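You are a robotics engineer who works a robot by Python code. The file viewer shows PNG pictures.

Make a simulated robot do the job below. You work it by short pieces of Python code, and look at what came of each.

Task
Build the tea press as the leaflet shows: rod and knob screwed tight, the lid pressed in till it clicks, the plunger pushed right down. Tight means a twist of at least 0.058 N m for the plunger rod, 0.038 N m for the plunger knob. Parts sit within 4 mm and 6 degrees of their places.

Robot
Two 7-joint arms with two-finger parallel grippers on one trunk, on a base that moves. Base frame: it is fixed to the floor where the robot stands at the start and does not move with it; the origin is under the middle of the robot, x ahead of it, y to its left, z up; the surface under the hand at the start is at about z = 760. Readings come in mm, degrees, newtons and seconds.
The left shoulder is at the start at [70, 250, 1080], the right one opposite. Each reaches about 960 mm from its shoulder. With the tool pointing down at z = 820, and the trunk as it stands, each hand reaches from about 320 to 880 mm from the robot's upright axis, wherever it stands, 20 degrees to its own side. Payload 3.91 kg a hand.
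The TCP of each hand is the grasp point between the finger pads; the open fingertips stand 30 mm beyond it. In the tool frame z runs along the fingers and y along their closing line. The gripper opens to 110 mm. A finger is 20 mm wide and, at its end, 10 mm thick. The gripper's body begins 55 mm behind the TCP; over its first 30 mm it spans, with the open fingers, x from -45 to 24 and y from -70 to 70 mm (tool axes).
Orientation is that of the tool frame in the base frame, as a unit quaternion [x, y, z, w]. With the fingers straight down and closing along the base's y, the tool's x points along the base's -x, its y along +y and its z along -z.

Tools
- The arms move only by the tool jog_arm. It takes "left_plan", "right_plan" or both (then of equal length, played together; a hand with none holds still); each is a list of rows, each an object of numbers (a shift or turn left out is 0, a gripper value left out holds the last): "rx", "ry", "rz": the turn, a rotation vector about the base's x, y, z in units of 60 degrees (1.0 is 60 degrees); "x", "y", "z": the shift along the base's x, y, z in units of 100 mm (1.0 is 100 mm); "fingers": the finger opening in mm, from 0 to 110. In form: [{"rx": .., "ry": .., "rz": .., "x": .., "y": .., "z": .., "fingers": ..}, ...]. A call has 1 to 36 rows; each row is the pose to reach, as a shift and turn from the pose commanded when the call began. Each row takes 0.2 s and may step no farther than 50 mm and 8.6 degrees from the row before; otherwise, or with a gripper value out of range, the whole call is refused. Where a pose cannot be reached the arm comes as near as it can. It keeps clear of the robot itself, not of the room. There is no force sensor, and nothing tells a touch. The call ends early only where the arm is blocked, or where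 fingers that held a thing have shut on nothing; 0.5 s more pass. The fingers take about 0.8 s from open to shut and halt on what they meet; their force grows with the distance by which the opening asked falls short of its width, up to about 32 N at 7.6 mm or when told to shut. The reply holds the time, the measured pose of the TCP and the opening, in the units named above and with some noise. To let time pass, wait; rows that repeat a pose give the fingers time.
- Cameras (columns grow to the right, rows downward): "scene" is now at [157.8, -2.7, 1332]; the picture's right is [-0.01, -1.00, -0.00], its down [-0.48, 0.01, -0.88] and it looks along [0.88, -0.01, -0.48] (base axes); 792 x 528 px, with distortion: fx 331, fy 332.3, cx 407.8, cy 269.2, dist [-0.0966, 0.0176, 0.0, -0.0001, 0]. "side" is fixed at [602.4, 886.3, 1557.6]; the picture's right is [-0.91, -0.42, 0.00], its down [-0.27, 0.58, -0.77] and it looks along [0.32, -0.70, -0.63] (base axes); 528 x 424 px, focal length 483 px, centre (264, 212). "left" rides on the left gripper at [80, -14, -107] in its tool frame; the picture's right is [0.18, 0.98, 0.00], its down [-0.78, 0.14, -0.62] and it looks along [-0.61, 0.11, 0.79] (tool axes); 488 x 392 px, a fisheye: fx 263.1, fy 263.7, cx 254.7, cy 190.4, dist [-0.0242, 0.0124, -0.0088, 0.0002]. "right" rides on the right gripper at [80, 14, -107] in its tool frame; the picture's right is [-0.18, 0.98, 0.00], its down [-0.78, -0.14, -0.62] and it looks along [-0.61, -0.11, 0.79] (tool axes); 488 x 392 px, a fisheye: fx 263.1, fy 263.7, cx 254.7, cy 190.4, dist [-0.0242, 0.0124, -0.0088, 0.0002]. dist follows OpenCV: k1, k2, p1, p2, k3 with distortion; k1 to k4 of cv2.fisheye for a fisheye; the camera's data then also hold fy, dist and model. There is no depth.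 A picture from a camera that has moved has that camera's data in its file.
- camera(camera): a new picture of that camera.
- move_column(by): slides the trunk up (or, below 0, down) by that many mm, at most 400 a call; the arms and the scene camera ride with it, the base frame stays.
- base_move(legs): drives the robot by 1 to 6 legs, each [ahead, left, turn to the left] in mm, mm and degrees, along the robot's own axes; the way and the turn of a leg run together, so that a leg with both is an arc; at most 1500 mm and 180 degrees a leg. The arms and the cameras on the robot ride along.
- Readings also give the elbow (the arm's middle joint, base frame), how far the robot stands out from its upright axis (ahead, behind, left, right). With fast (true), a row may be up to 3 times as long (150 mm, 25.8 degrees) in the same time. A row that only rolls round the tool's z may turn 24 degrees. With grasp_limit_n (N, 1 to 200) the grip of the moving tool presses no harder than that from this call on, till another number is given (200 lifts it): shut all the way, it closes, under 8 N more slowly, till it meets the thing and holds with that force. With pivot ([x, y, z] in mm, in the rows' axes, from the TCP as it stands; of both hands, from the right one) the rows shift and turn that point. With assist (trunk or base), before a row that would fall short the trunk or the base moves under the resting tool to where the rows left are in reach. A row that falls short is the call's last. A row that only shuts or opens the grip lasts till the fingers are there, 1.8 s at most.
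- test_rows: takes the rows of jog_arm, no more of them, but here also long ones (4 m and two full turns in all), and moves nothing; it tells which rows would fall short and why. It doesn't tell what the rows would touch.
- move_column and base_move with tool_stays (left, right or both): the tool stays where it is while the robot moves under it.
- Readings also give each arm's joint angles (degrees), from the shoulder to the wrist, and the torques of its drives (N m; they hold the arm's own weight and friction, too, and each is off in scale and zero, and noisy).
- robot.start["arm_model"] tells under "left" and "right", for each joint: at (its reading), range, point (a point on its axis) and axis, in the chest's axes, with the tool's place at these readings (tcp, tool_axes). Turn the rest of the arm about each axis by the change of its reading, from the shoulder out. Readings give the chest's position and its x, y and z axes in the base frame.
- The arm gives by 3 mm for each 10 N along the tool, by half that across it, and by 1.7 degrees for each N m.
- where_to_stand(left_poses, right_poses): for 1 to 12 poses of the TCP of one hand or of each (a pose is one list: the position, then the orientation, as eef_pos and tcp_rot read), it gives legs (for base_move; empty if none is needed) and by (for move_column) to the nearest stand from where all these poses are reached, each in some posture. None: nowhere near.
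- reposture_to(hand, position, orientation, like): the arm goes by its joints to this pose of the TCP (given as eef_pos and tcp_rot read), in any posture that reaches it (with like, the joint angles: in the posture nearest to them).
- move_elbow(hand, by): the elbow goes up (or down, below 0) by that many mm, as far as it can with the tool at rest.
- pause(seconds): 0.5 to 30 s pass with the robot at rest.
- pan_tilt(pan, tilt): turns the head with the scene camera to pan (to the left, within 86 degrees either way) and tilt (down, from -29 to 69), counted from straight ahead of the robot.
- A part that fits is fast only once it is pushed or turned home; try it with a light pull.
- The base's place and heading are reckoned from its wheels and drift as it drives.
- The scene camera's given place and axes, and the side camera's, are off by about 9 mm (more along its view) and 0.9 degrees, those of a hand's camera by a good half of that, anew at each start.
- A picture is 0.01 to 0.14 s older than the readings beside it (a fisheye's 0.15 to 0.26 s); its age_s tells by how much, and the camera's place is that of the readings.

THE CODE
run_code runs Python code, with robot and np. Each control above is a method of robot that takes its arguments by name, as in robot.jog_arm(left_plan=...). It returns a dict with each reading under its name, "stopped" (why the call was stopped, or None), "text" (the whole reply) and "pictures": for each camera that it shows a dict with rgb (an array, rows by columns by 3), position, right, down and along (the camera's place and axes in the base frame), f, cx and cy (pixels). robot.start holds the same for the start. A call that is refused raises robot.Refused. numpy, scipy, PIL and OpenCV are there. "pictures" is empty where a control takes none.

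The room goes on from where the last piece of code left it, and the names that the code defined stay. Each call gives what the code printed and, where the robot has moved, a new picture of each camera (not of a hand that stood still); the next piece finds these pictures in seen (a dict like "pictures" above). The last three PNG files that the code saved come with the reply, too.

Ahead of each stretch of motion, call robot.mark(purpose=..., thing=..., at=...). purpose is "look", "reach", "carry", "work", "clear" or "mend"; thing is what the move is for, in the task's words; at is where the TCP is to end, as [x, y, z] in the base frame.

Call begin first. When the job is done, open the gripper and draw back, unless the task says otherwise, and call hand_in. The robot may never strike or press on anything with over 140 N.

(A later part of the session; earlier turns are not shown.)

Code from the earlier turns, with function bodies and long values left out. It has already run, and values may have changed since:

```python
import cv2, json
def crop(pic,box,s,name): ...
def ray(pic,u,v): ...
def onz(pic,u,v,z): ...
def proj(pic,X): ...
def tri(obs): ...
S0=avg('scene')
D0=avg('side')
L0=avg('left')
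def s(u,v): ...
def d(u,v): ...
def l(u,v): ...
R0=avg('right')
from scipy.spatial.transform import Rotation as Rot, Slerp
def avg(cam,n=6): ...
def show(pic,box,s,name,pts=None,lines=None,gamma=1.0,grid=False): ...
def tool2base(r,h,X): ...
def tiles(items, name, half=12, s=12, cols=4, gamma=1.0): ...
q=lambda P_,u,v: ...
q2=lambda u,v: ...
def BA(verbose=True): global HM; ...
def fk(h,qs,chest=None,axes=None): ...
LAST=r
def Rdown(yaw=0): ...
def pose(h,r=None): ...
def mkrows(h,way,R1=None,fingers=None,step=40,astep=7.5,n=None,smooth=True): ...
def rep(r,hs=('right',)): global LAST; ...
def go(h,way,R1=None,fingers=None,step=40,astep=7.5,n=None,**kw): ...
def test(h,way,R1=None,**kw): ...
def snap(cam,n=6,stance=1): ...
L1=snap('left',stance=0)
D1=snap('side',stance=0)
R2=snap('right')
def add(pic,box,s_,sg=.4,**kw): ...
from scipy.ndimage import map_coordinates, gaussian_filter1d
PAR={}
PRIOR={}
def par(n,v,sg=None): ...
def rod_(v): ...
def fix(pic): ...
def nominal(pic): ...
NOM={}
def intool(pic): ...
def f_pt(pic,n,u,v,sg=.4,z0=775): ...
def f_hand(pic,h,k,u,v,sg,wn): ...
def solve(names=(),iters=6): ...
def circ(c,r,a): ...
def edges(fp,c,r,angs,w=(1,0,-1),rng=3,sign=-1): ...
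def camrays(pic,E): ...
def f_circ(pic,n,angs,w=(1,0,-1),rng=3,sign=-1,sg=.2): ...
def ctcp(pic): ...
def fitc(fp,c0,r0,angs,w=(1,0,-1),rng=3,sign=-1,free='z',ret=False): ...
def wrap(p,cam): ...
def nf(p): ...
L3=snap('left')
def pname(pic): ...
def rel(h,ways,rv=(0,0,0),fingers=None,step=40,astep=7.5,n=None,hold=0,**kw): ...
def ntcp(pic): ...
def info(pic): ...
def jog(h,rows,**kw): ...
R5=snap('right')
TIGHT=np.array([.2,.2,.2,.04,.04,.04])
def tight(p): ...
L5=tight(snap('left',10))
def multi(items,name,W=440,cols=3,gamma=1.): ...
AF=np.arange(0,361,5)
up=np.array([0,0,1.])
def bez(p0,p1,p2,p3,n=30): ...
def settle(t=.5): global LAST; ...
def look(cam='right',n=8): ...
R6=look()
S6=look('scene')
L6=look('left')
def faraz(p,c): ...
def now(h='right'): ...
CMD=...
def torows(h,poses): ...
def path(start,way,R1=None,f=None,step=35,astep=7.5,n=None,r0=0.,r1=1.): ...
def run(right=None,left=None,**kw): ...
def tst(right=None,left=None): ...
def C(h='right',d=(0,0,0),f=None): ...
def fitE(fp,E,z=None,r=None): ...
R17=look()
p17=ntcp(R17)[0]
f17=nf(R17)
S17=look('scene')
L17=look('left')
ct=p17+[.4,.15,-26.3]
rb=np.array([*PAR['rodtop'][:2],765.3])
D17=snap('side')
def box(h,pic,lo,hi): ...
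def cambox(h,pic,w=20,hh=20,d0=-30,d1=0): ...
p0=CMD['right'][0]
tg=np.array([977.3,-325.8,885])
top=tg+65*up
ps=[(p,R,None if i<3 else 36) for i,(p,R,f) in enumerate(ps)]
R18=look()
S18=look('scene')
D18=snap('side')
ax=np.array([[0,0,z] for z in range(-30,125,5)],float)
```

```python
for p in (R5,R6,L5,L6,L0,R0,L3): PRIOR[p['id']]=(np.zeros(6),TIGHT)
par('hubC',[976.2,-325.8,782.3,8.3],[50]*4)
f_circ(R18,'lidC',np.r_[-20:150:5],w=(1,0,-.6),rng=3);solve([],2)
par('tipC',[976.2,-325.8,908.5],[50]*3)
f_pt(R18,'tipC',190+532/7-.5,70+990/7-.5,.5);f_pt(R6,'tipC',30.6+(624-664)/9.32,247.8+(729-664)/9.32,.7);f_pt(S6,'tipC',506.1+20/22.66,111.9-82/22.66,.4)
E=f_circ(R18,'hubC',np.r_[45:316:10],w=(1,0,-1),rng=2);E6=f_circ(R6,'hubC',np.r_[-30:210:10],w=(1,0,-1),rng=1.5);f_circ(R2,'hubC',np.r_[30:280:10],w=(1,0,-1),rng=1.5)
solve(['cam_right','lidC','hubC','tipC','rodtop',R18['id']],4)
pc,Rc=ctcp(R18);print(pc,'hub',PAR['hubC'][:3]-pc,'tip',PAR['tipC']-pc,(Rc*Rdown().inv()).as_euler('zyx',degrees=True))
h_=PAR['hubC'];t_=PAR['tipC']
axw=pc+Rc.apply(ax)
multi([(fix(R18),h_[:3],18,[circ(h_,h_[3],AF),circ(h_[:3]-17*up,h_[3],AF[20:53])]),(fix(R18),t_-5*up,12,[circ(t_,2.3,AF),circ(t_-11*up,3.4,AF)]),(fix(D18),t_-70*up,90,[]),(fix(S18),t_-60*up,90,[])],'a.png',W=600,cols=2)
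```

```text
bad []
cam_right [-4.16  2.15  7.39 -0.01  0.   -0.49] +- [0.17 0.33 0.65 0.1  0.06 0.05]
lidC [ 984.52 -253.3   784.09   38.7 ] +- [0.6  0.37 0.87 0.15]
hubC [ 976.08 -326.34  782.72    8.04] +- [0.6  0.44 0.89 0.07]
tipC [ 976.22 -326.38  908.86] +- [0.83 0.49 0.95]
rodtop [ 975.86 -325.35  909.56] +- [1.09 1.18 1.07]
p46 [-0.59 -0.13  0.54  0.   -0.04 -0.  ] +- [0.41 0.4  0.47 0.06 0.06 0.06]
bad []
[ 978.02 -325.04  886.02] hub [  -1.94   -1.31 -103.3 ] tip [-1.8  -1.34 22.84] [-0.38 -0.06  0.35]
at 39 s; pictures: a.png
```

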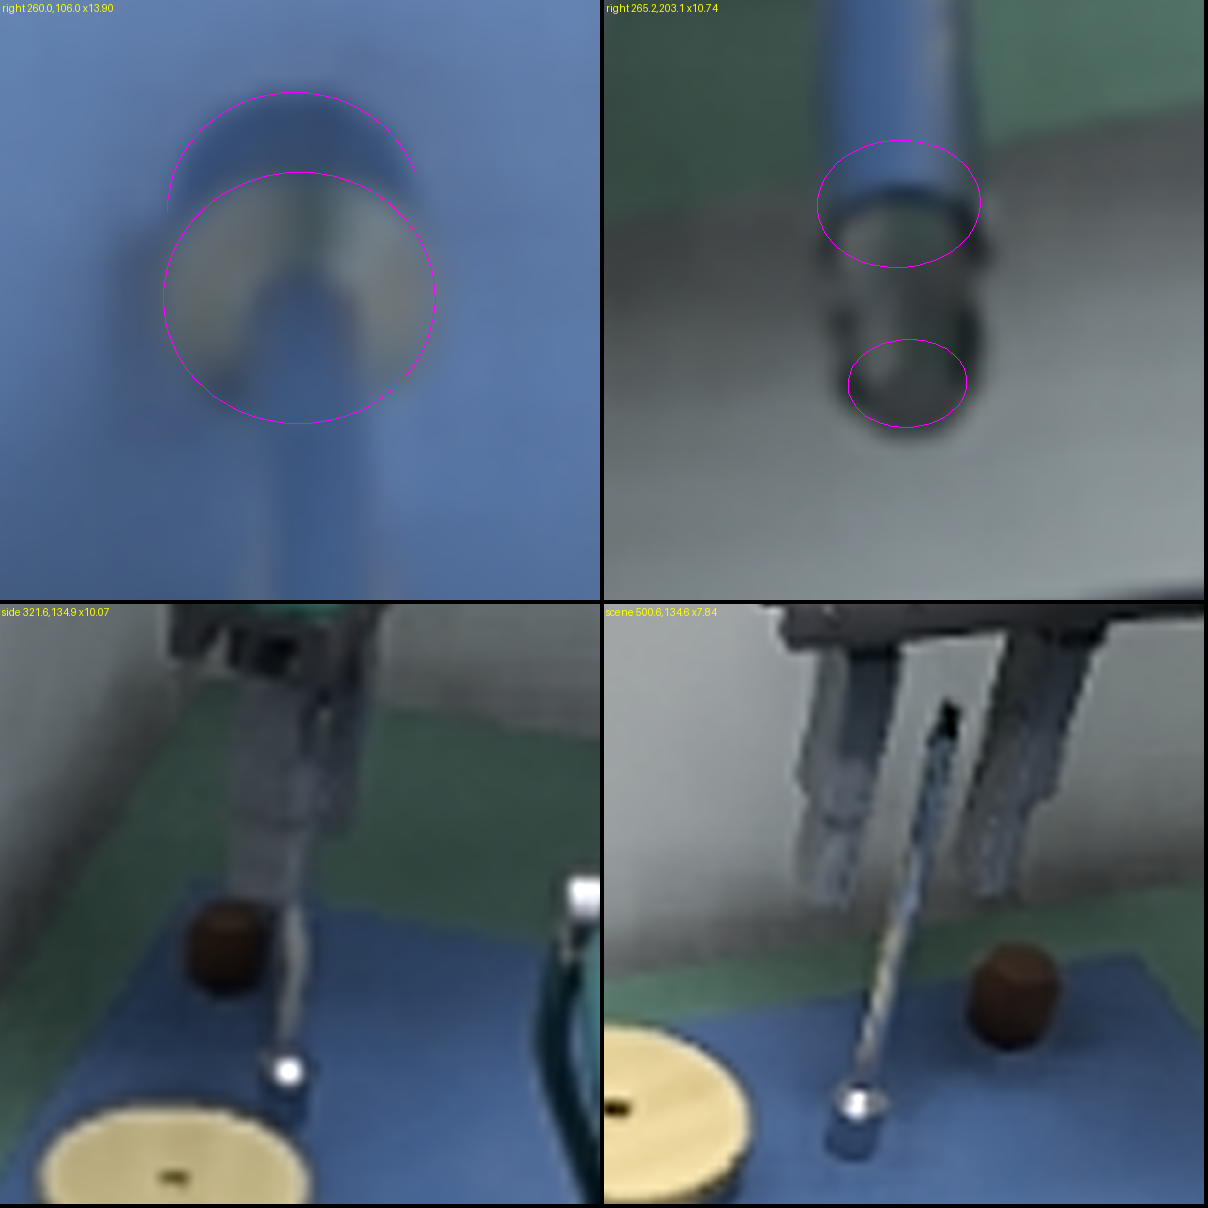

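```python
def toolcam(pic):
    # camera in a tool-fixed frame whose axes match the base axes at yaw 0 (z up), origin at the TCP
    b=intool(pic);M=np.diag([-1.,1,-1]);A=M@b['Af'];q_=dict(pic);q_.update(position=M@b['position'],right=A[:,0],down=A[:,1],along=A[:,2],Af=A);return q_
def hubfit(pic,c0=(0,0,-103.3),rng=3):
    return fitc(toolcam(pic),c0,8.04,np.r_[45:316:10],free='r',rng=rng)
print(hubfit(R18,(-1.9,-1.9,-103.3)))
run([C(d=(-1.9,-1.4,0),f=16)]*2);settle()
R19=look();hb=hubfit(R19);print(hb)
if abs(hb[0])<.7 and abs(hb[1]+.5)<1:
    run([C(f=0)],grasp_limit_n=200);R20=look();print(hubfit(R20))
    show(R20,(190,70,340,250),7,'a.png',None,[proj(intool(R20),ax)],gamma=.7)
```

```text
[  -1.93   -1.94 -103.3     8.11    0.09]
t 39.4 stopped None out [764.0, 290.0, 639.0, 577.0] chest [265.2, 2.5, 1080.7]
right [ 973.4 -327.7  886.1] yaw,ry,rx [-0.23 -0.34  0.23] w 15.5 q [88.5, 42.4, -87.9, 73.4, -91.4, 90.2, -148.6] elb [643.4, -504.4, 1074.2] tq [24.77, -1.03, 9.43, 0.76, -0.05, -0.05, 0.14]
ntcp [ 974.7  -326.52  886.31] [-0.31 -0.32  0.3 ] minus reading [1.4  1.08 0.11]
[   0.67   -0.06 -103.3     8.04    0.08]
t 40.4 stopped None out [764.0, 290.0, 639.0, 577.0] chest [265.1, 2.4, 1080.7]
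right [ 973.4 -327.5  886.2] yaw,ry,rx [-0.23 -0.34  0.11] w 5.9 q [88.5, 42.4, -87.9, 73.4, -91.4, 90.2, -148.5] elb [643.4, -504.4, 1074.2] tq [24.78, -0.85, 9.83, 0.26, -0.03, -0.05, 0.11]
ntcp [ 974.79 -326.45  886.33] [-0.31 -0.26  0.28] minus reading [1.39 1.05 0.13]
[   0.69   -0.28 -103.3     8.02    0.08]
at 40 s; pictures: scene, right, side, a.png
```

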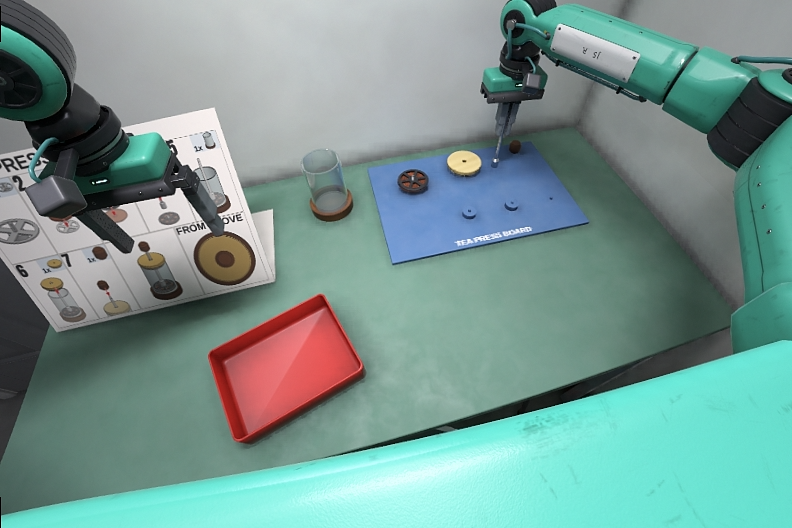

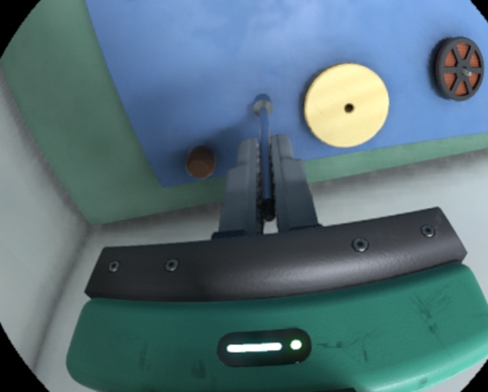

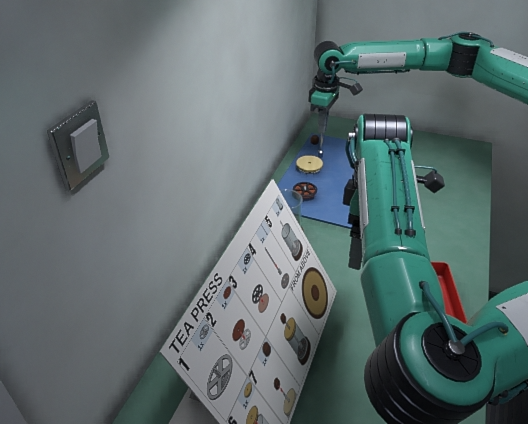

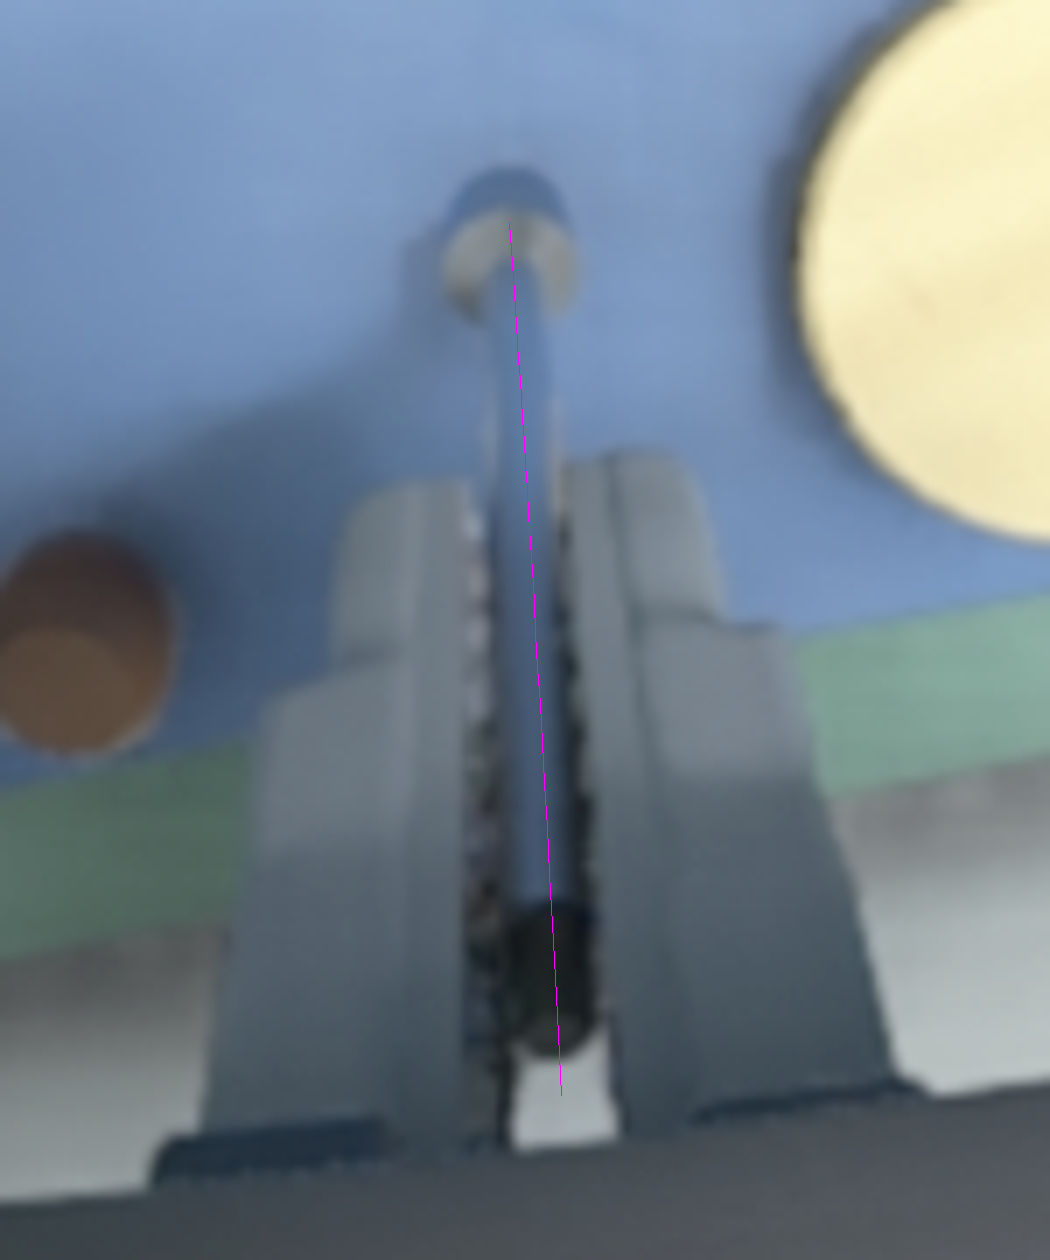

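```python
p0=CMD['right'][0];tg=np.array([951.5,-126,921.])
robot.mark(purpose='carry',thing='plunger rod',at=[951,-126,910])
run(path(C(),[p0+16*up],n=2)+path((p0+16*up,CMD['right'][1]),bez(p0+16*up,p0+60*up,tg+30*up,tg),step=28))
settle();R21=look();S21=look('scene');L21=look('left');D21=snap('side',10)
hb=hubfit(R21);print(hb)
T=toolcam(R21)
sc=fitc(T,[0,0,-139.5],33.7,np.r_[40:321:6],w=(0,0,1),sign=1,rng=4);print(sc)
sw=np.array([951,-126.6,795])
multi([(T,sc[:3],45,[circ(sc,33.7,AF),circ(hb,8,AF)]),(nf(S21),sw,45,[]),(nf(L21),sw,45,[]),(fix(D21),sw,45,[])],'a.png',W=600,cols=2,gamma=.7)
```

```text
t 43.6 stopped None out [742.0, 290.0, 639.0, 482.0] chest [266.3, 2.0, 1076.9]
right [ 951.2 -126.7  918.4] yaw,ry,rx [-0.23 -0.34  0.11] w 5.9 q [92.0, 26.1, -88.0, 77.7, -89.1, 92.7, -127.9] elb [702.2, -404.6, 1093.0] tq [25.79, -1.25, 10.22, 0.17, 0.02, -0.06, 0.17]
ntcp [ 952.32 -125.75  919.7 ] [-0.36 -0.23  0.21] minus reading [0.72 1.65 0.1 ]
ntcp [708.98 233.03 998.25] [ 0.37 -0.    0.14] minus reading [0.38 1.43 0.45]
[  -4.88    0.88 -103.3     7.76    0.64]
[  -2.34   -2.4  -135.92   33.7     0.07]
at 44 s; pictures: scene, right, side, a.png
```

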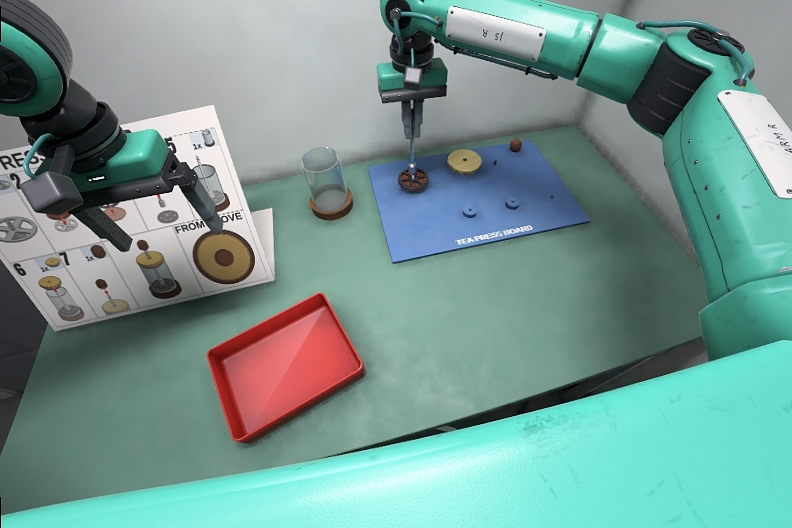

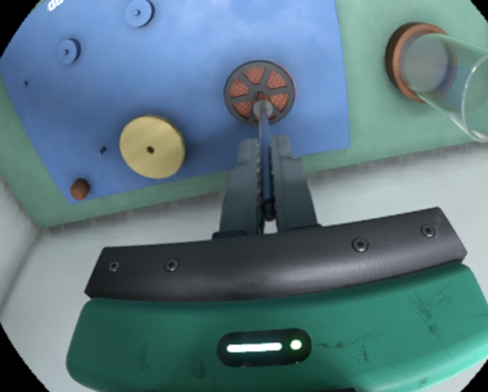

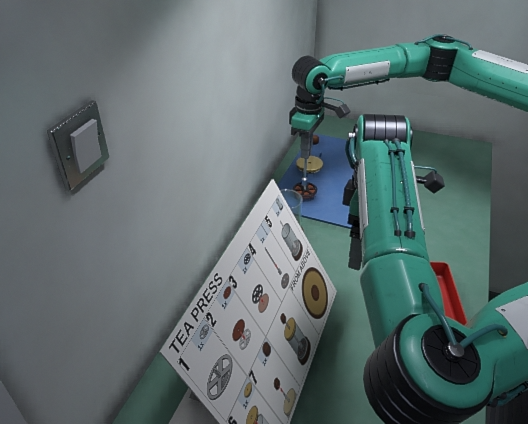

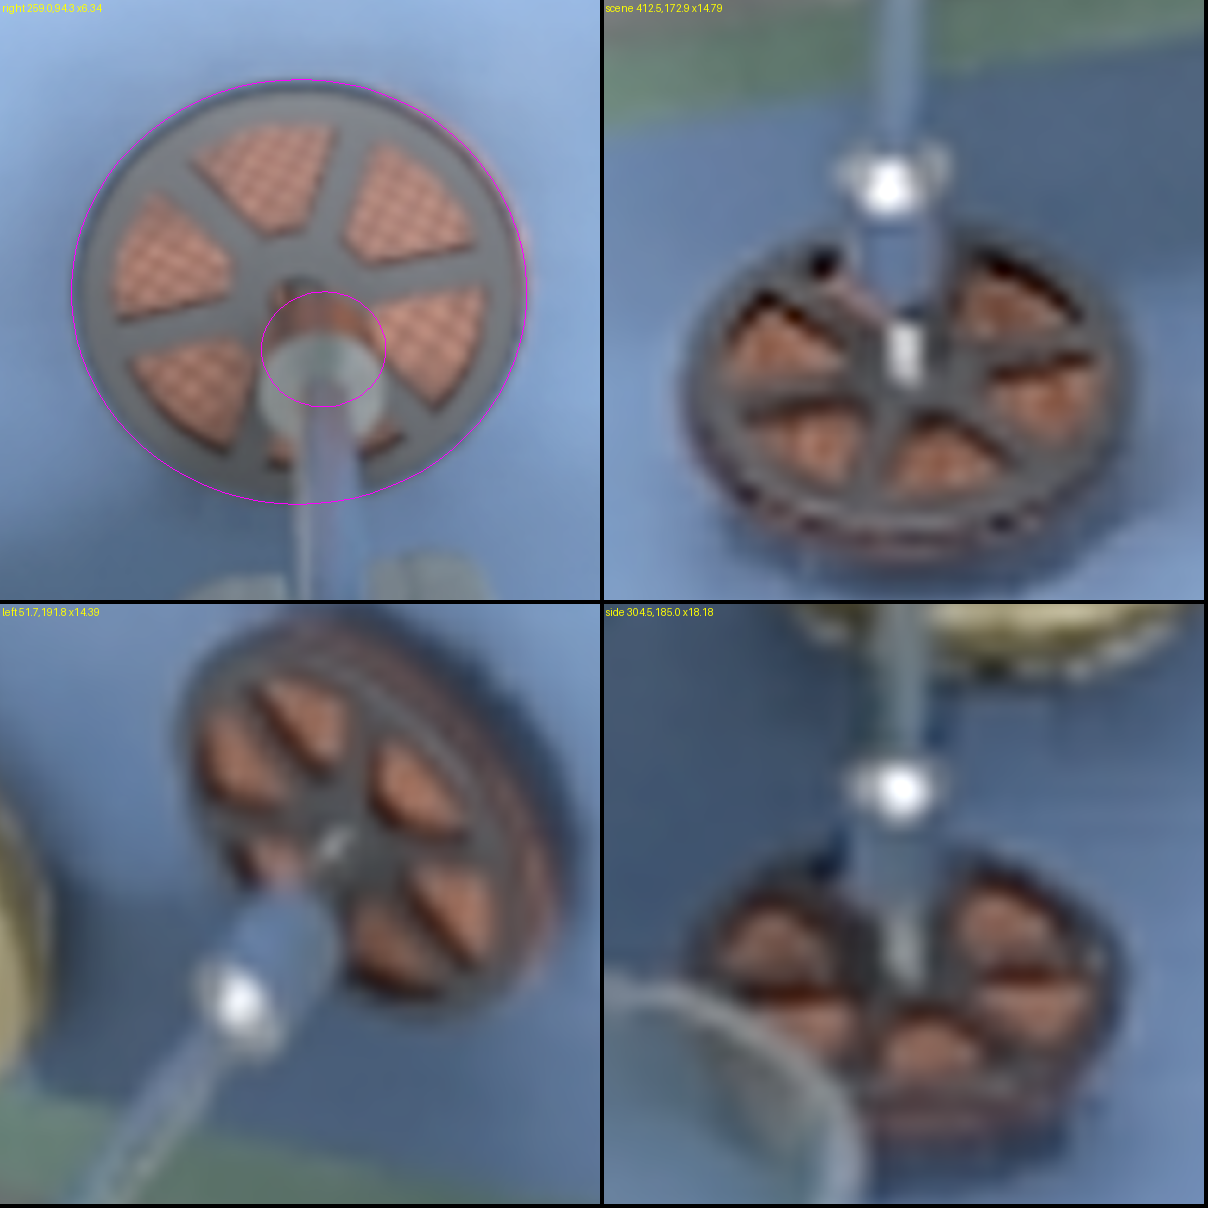

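```python
def plane(fp,c,half=40,res=.2):
    g=np.arange(-half,half+1e-6,res);X,Y=np.meshgrid(g,g,indexing='ij')
    q_=proj(fp,np.stack([X.ravel()+c[0],Y.ravel()+c[1],np.full(X.size,c[2])],1)).astype(np.float32)
    return cv2.remap(fp['rgb'],q_[:,0].reshape(X.shape),q_[:,1].reshape(X.shape),cv2.INTER_CUBIC),g
def hubfit2(pic,c0=(.7,-.3,-103.3)):
    return fitc(toolcam(pic),c0,8.04,np.r_[55:306:8],w=(0,1,1),free='r',rng=1.5)
def stackfit(pic,z,c0=(0,0)):
    return fitc(toolcam(pic),[*c0,z],34.2,np.r_[40:321:6],w=(0,0,1),sign=1,rng=4,free='r')
print(hubfit2(R21),stackfit(R21,-139.5))
run([C(d=(-1.4,-2.15,-2)),C(d=(-1.4,-2.15,-4))]);settle()
R22=look();S22=look('scene');D22=snap('side',10)
hb=hubfit2(R22);sc=stackfit(R22,-135.5);print(hb,sc)
multi([(toolcam(R22),sc[:3],40,[circ(sc,sc[3],AF),circ(hb,8,AF)]),(nf(S22),sw,40,[]),(fix(D22),sw,40,[])],'a.png',W=500,cols=3,gamma=.7)
```

```text
[   0.68   -0.33 -103.3     8.18    0.08] [  -1.26   -2.55 -139.5    34.21    0.08]
t 44.8 stopped None out [741.0, 290.0, 639.0, 485.0] chest [266.3, 1.9, 1076.9]
right [ 949.9 -130.1  915.3] yaw,ry,rx [-0.23 -0.34  0.11] w 5.9 q [91.7, 26.6, -88.1, 78.1, -89.3, 92.5, -127.9] elb [697.7, -408.8, 1089.1] tq [26.28, -1.71, 9.97, -0.28, -0.03, -0.1, 0.02]
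ntcp [ 950.92 -128.46  916.68] [-0.32 -0.22  0.28] minus reading [0.92 1.54 1.18]
[   0.61   -0.32 -103.3     8.13    0.02] [  -0.09    0.79 -135.5    34.22    0.09]
at 45 s; pictures: scene, right, side, a.png
```

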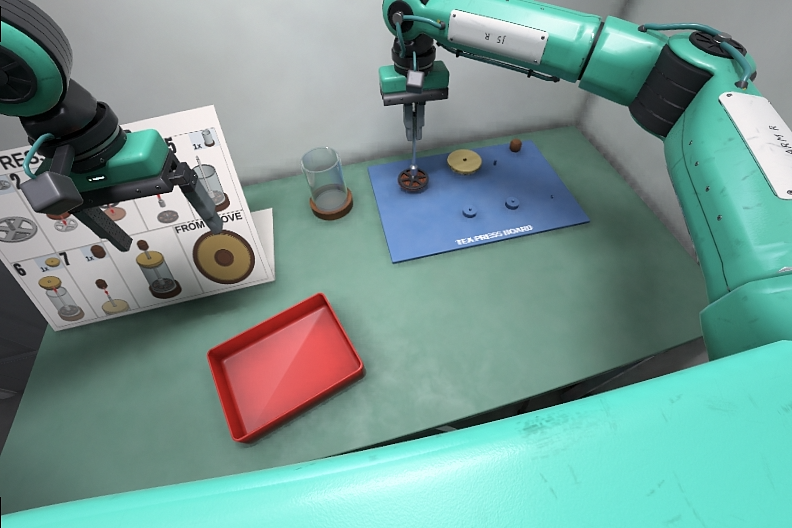

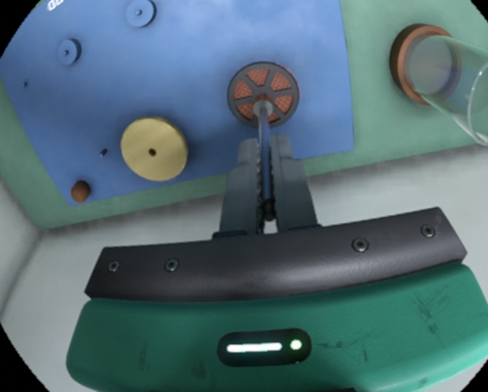

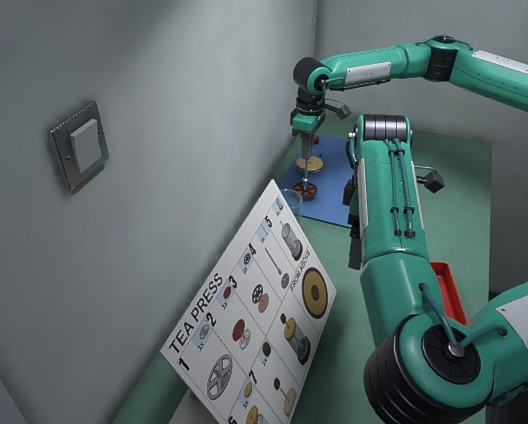

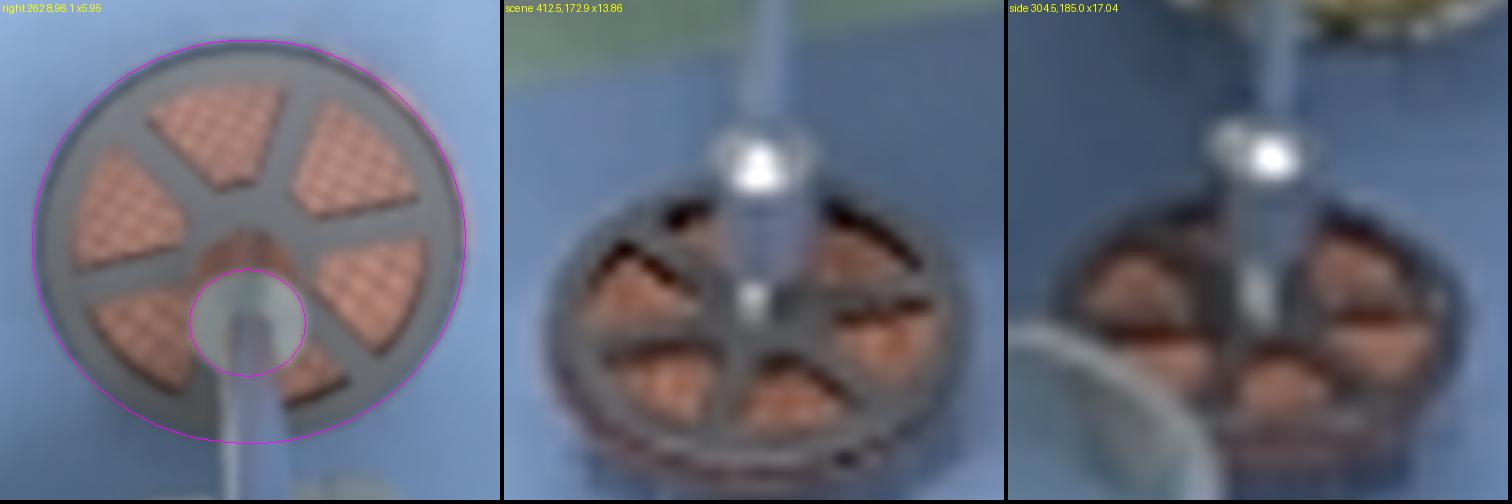

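```python
run([C(d=(-.2,.7,z)) for z in (-1,-3,-5)]);settle()
def chk(name='a.png',z=None):
    global Rn,Sn,Dn,Ln
    Rn=look();Sn=look('scene');Dn=snap('side',8)
    print('tq',LAST['right_joint torques'],'cmd',CMD['right'][0])
    hb=hubfit2(Rn);sc=fitc(toolcam(Rn),[0,0,780-ntcp(Rn)[0][2]],34.2,np.r_[40:321:6],w=(0,0,1),sign=1,rng=4);print('hub',hb,'stack',sc)
    multi([(toolcam(Rn),sc[:3],40,[circ(sc,sc[3],AF),circ(hb,8,AF)]),(nf(Sn),sw,40,[]),(fix(Dn),sw,40,[])],name,W=500,cols=3,gamma=.7)
chk()
```

```text
t 46.2 stopped None out [741.0, 290.0, 639.0, 484.0] chest [266.3, 1.9, 1076.9]
right [ 948.5 -130.   911. ] yaw,ry,rx [-0.23 -0.34  0.11] w 5.9 q [91.4, 26.5, -88.2, 78.1, -89.5, 92.1, -127.9] elb [701.7, -408.3, 1087.0] tq [26.22, -1.7, 9.87, -0.39, -0.04, -0.1, 0.13]
ntcp [ 949.54 -127.64  911.49] [-0.25 -0.23  0.24] minus reading [1.04 2.36 0.59]
tq [27.04, -0.85, 10.19, -0.61, 0.01, 0.08, 0.1] cmd [ 949.9  -127.45  912.  ]
hub [   0.64   -0.32 -103.3     8.17    0.01] stack [  -0.04    0.04 -131.16   34.2     0.1 ]
at 47 s; pictures: scene, right, side, a.png
```

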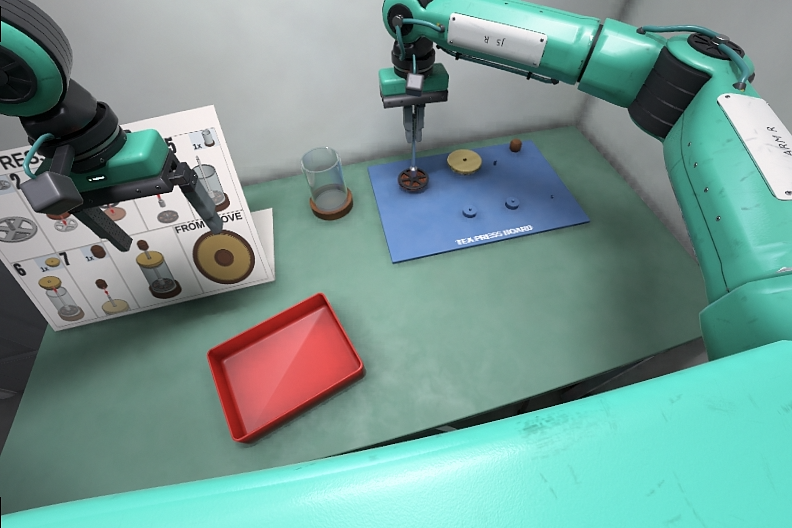

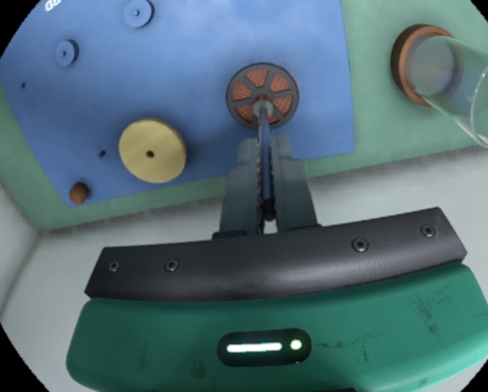

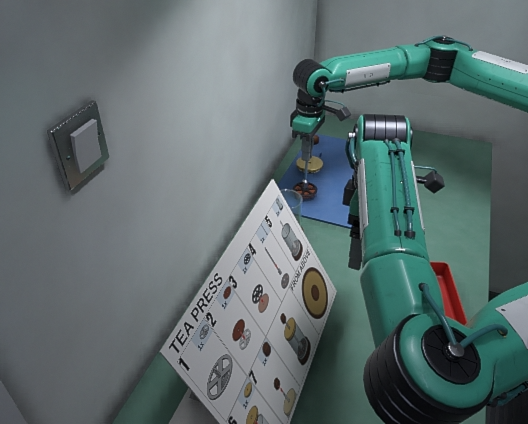

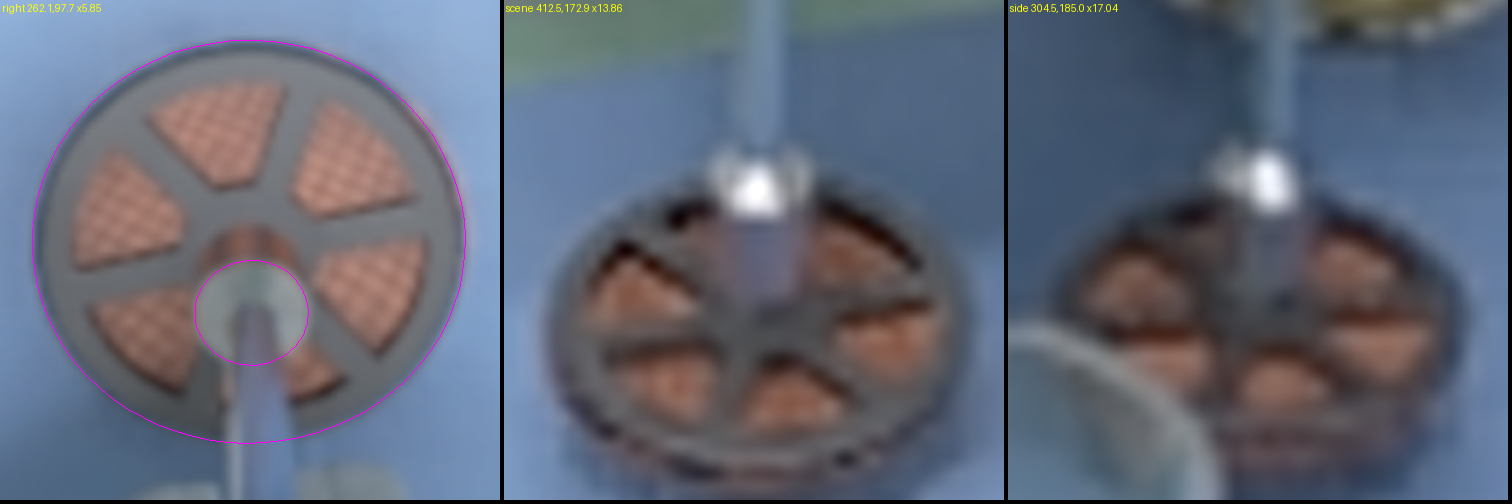

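```python
run([C(d=(0,0,z)) for z in (-1.5,-3)]);settle();chk()
```

```text
t 47.4 stopped None out [741.0, 290.0, 639.0, 485.0] chest [266.3, 2.0, 1076.9]
right [ 948.7 -128.3  906.8] yaw,ry,rx [-0.23 -0.34  0.11] w 5.9 q [91.1, 26.6, -88.3, 78.2, -89.7, 91.9, -127.9] elb [698.2, -409.4, 1085.3] tq [26.53, -0.76, 9.75, -0.18, 0.0, -0.08, 0.21]
ntcp [ 950.29 -128.62  906.96] [-0.31 -0.26  0.14] minus reading [ 1.69 -0.32  0.16]
tq [26.57, -0.76, 9.51, -0.34, -0.02, 0.04, 0.08] cmd [ 949.9  -127.45  909.  ]
hub [   0.59   -0.32 -103.3     8.12    0.07] stack [   0.27   -0.68 -127.94   34.2     0.09]
at 48 s; pictures: scene, right, side, a.png
```

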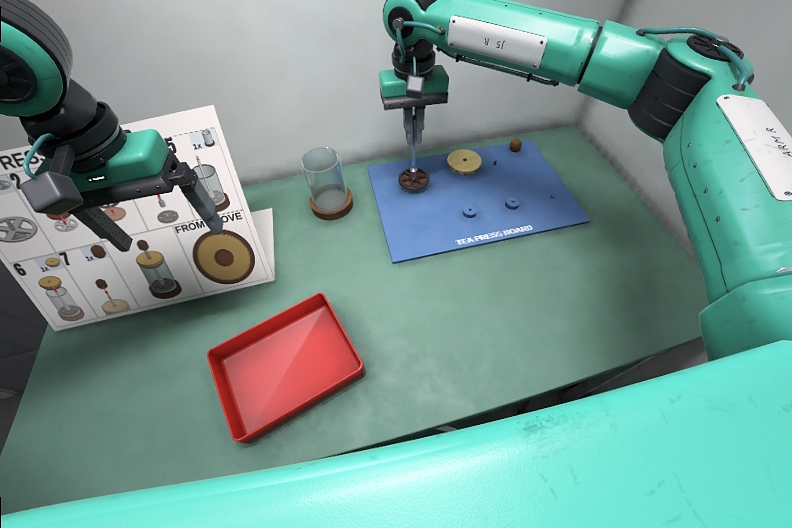

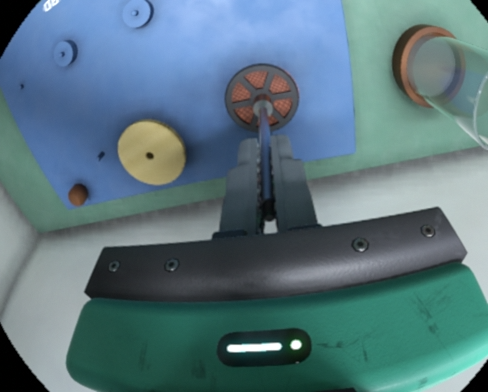

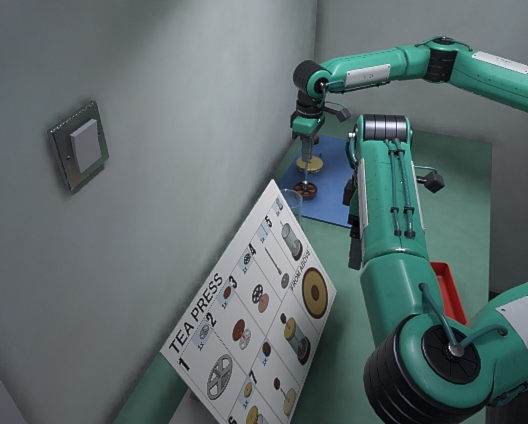

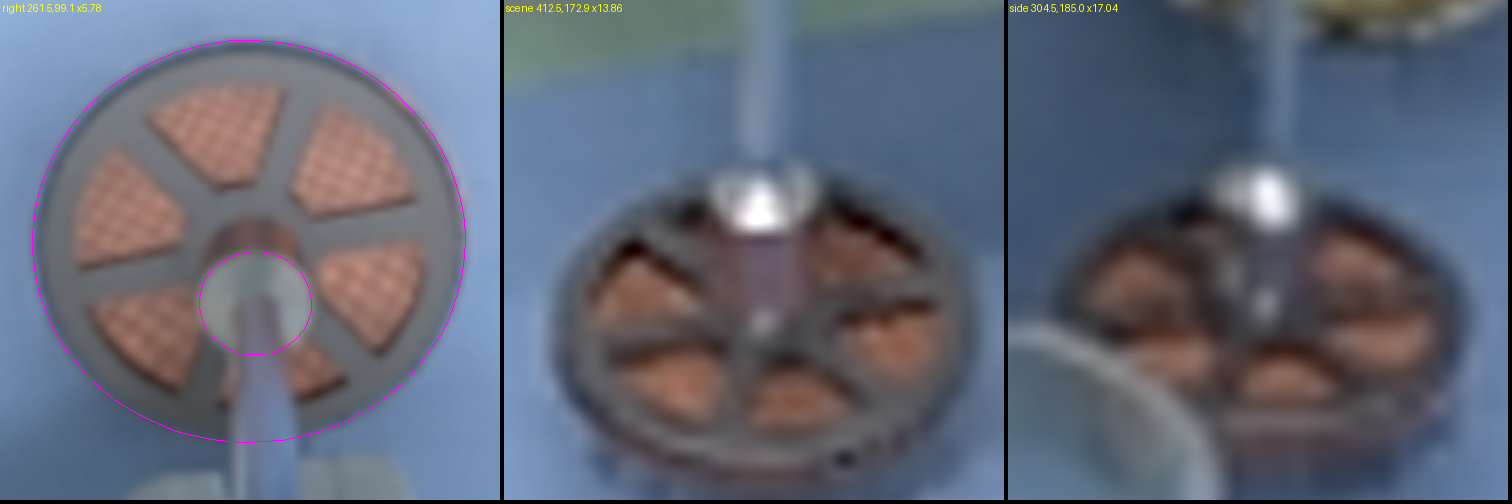

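```python
run([C(d=(0,0,z)) for z in (-1.5,-3)]);settle();chk()
```

```text
t 48.4 stopped None out [740.0, 290.0, 640.0, 485.0] chest [265.4, 2.5, 1077.4]
right [ 948.4 -128.4  906.7] yaw,ry,rx [-0.34 -0.46  0.23] w 5.9 q [91.1, 26.6, -88.3, 78.3, -89.8, 91.8, -127.9] elb [702.1, -409.6, 1083.4] tq [23.3, -1.33, 7.42, -0.72, -0.11, -0.08, 0.08]
ntcp [ 950.12 -128.65  906.95] [-0.32 -0.33  0.18] minus reading [ 1.62 -0.25  0.25]
tq [22.89, -1.58, 7.7, -0.63, -0.06, 0.06, 0.09] cmd [ 949.9  -127.45  906.  ]
hub [   0.61   -0.35 -103.3     8.15    0.06] stack [   0.27   -0.69 -127.87   34.2     0.1 ]
at 49 s; pictures: scene, side, a.png
```

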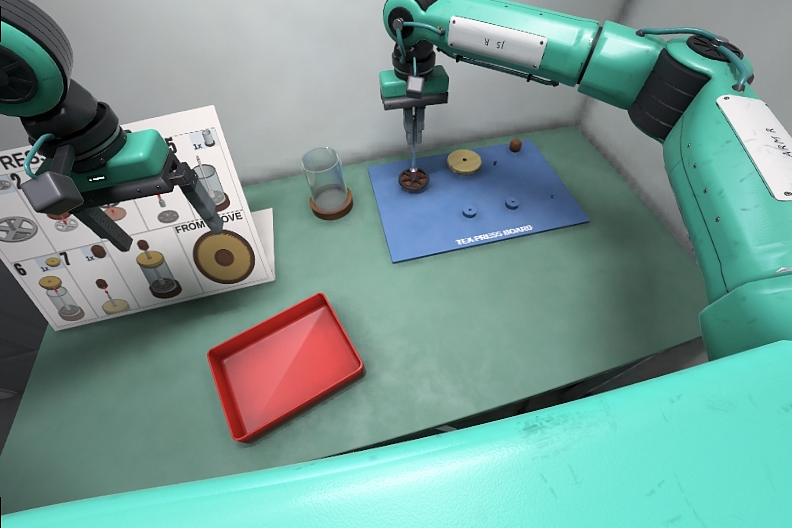

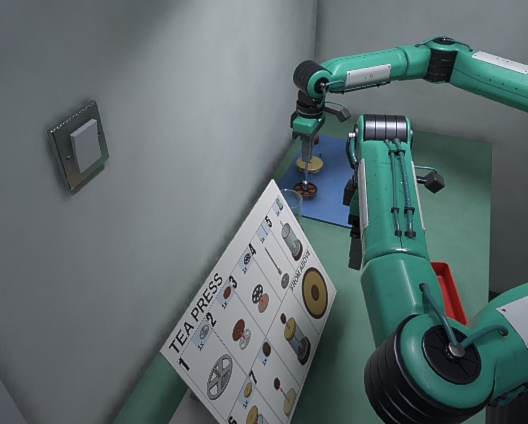

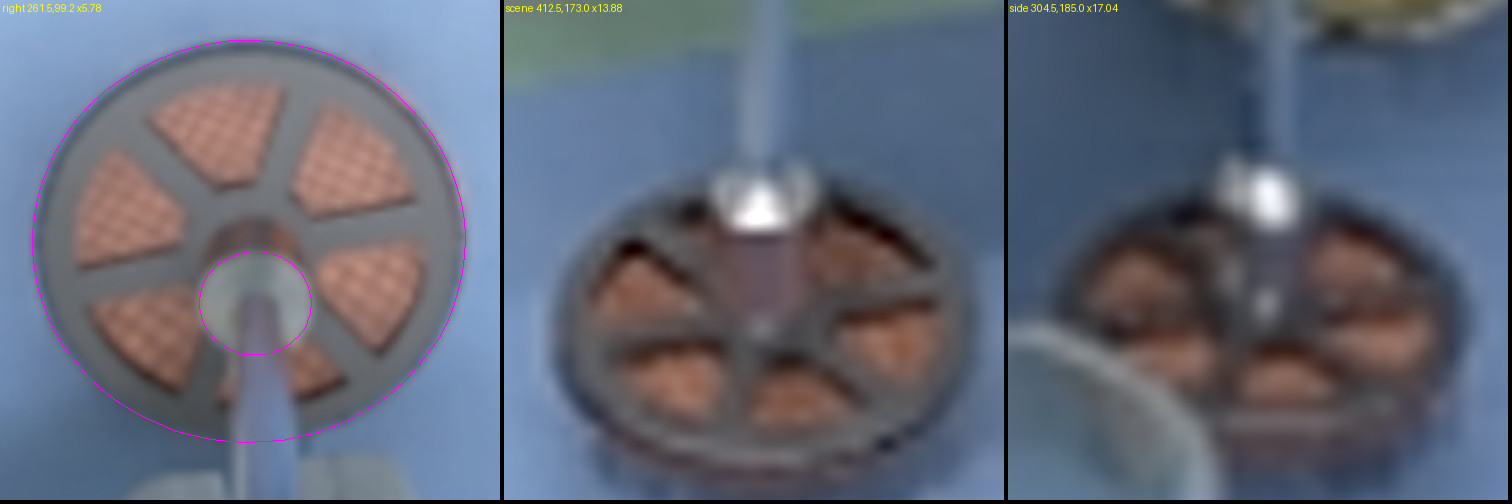

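```python
def spokes(fp,c):
    a=np.arange(0,360,2.);v=0
    im=fp['rgb'].astype(float)@[1,0,-1]
    for r_ in (20,22,24):
        q_=proj(fp,circ(c,r_,a));v=v+map_coordinates(im,[q_[:,1],q_[:,0]],order=1)
    return round(float(np.degrees(np.angle((v*np.exp(6j*np.radians(a))).sum()))/6),1)
def yawof(R): return (R*Rdown().inv()).as_euler('zyx',degrees=True)[0]
def twist(deg,dz=0,off=(0,0),step=20,f=None,h='right',**kw):
    p0,R0_=CMD[h];n=int(np.ceil(abs(deg)/step));o=(R0_*Rdown().inv()).apply([*off,0]);rows=[]
    for i in range(1,n+1):
        a=deg*i/n;d_=o-Rot.from_euler('z',a,degrees=True).apply(o)+up*dz*i/n
        row=dict(x=float(d_[0]/100),y=float(d_[1]/100),z=float(d_[2]/100),rz=a/60)
        if f is not None: row['fingers']=f
        rows.append(row)
    r=robot.jog_arm(**{h+'_plan':rows},**kw)
    CMD[h]=[p0+d_,Rot.from_euler('z',deg,degrees=True)*R0_]
    if r['stopped']: print('!!!! STOPPED',r['text'])
    return rep(r,(h,))
SC=np.array([950.7,-127.8,782.3])
print(spokes(nf(Sn),SC),spokes(nf(Rn),SC))
robot.mark(purpose='work',thing='plunger rod',at=[950,-127,901])
try: twist(-90,-1,(.6,-.3),15)
except robot.Refused as e:
    print(e);twist(-90,-1,(.6,-.3),8.2)
settle();chk();print(spokes(nf(Sn),SC),spokes(nf(Rn),SC))
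```

```text
4.1 5.1
t 50.5 stopped None out [743.0, 290.0, 639.0, 481.0] chest [265.0, 2.3, 1077.3]
right [ 948.9 -128.2  908.9] yaw,ry,rx [-90.     0.08  -0.57] w 5.9 q [90.8, 26.0, -87.8, 77.5, -90.3, 92.9, -38.3] elb [700.6, -404.3, 1084.9] tq [22.25, -2.64, 7.59, 0.14, 0.14, -0.59, 0.11]
ntcp [ 950.66 -128.85  909.  ] [-89.94   0.21  -0.52] minus reading [ 1.76 -0.75  0.1 ]
tq [21.94, -1.99, 7.2, 0.06, 0.12, -0.6, 0.14] cmd [ 950.8  -127.15  905.  ]
hub [  -0.      0.37 -103.3     7.43    0.15] stack [   0.59   -0.78 -126.63   34.2     0.11]
4.6 1.6
at 51 s; pictures: scene, right, side, a.png
```

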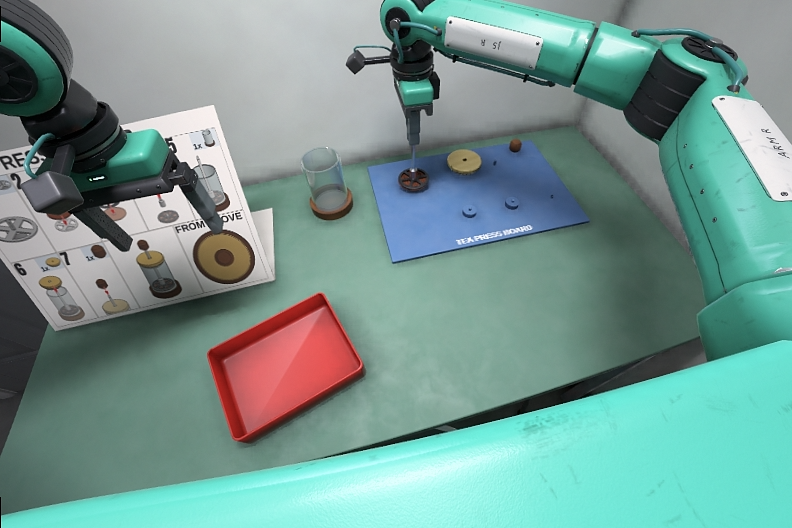

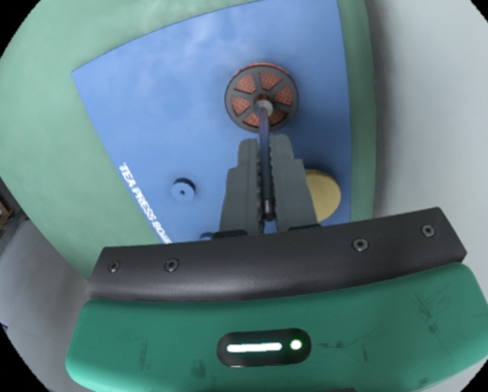

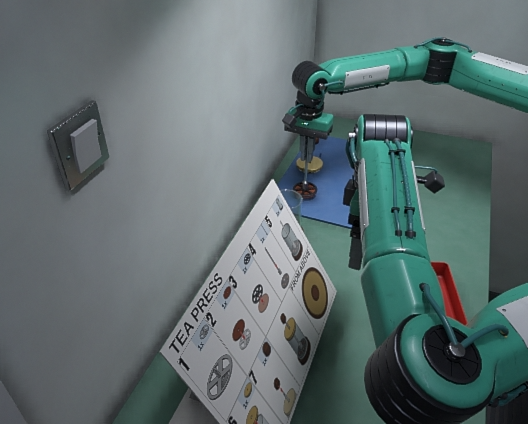

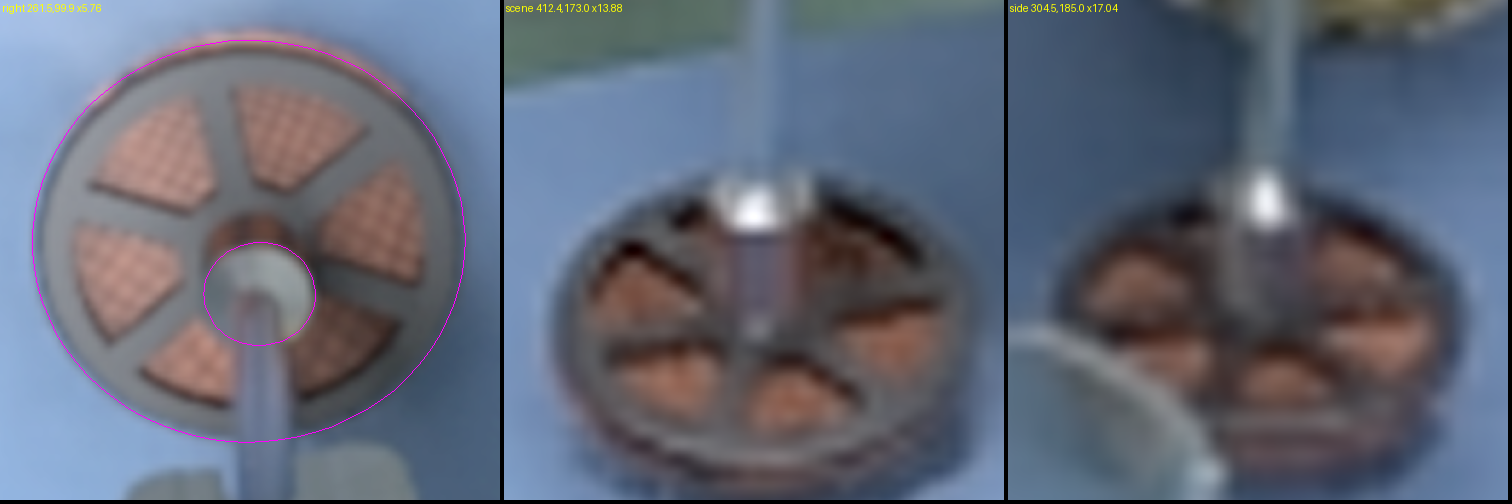

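```python
twist(-200,-1.6,(.6,-.3),17)
settle();chk();print(spokes(nf(Sn),SC),spokes(nf(Rn),SC))
```

```text
t 53.9 stopped None out [748.0, 290.0, 640.0, 485.0] chest [265.0, 2.2, 1080.1]
right [ 950.1 -127.3  906.4] yaw,ry,rx [69.64 -0.06  0.32] w 5.9 q [89.8, 26.4, -86.7, 77.9, -90.8, 92.5, 161.9] elb [699.7, -408.6, 1080.3] tq [21.43, -1.59, 6.06, 0.45, 0.23, -0.02, 0.03]
ntcp [ 948.07 -126.77  907.43] [69.64 -0.07  0.37] minus reading [-1.83  0.43  1.03]
tq [20.85, -1.96, 6.13, 0.38, 0.11, 0.08, 0.02] cmd [ 950.01 -128.21  903.4 ]
hub [   0.33   -0.86 -103.3     7.85    0.15] stack [   0.14   -0.25 -127.29   34.2     0.08]
4.0 -1.2
at 54 s; pictures: scene, right, side, a.png
```

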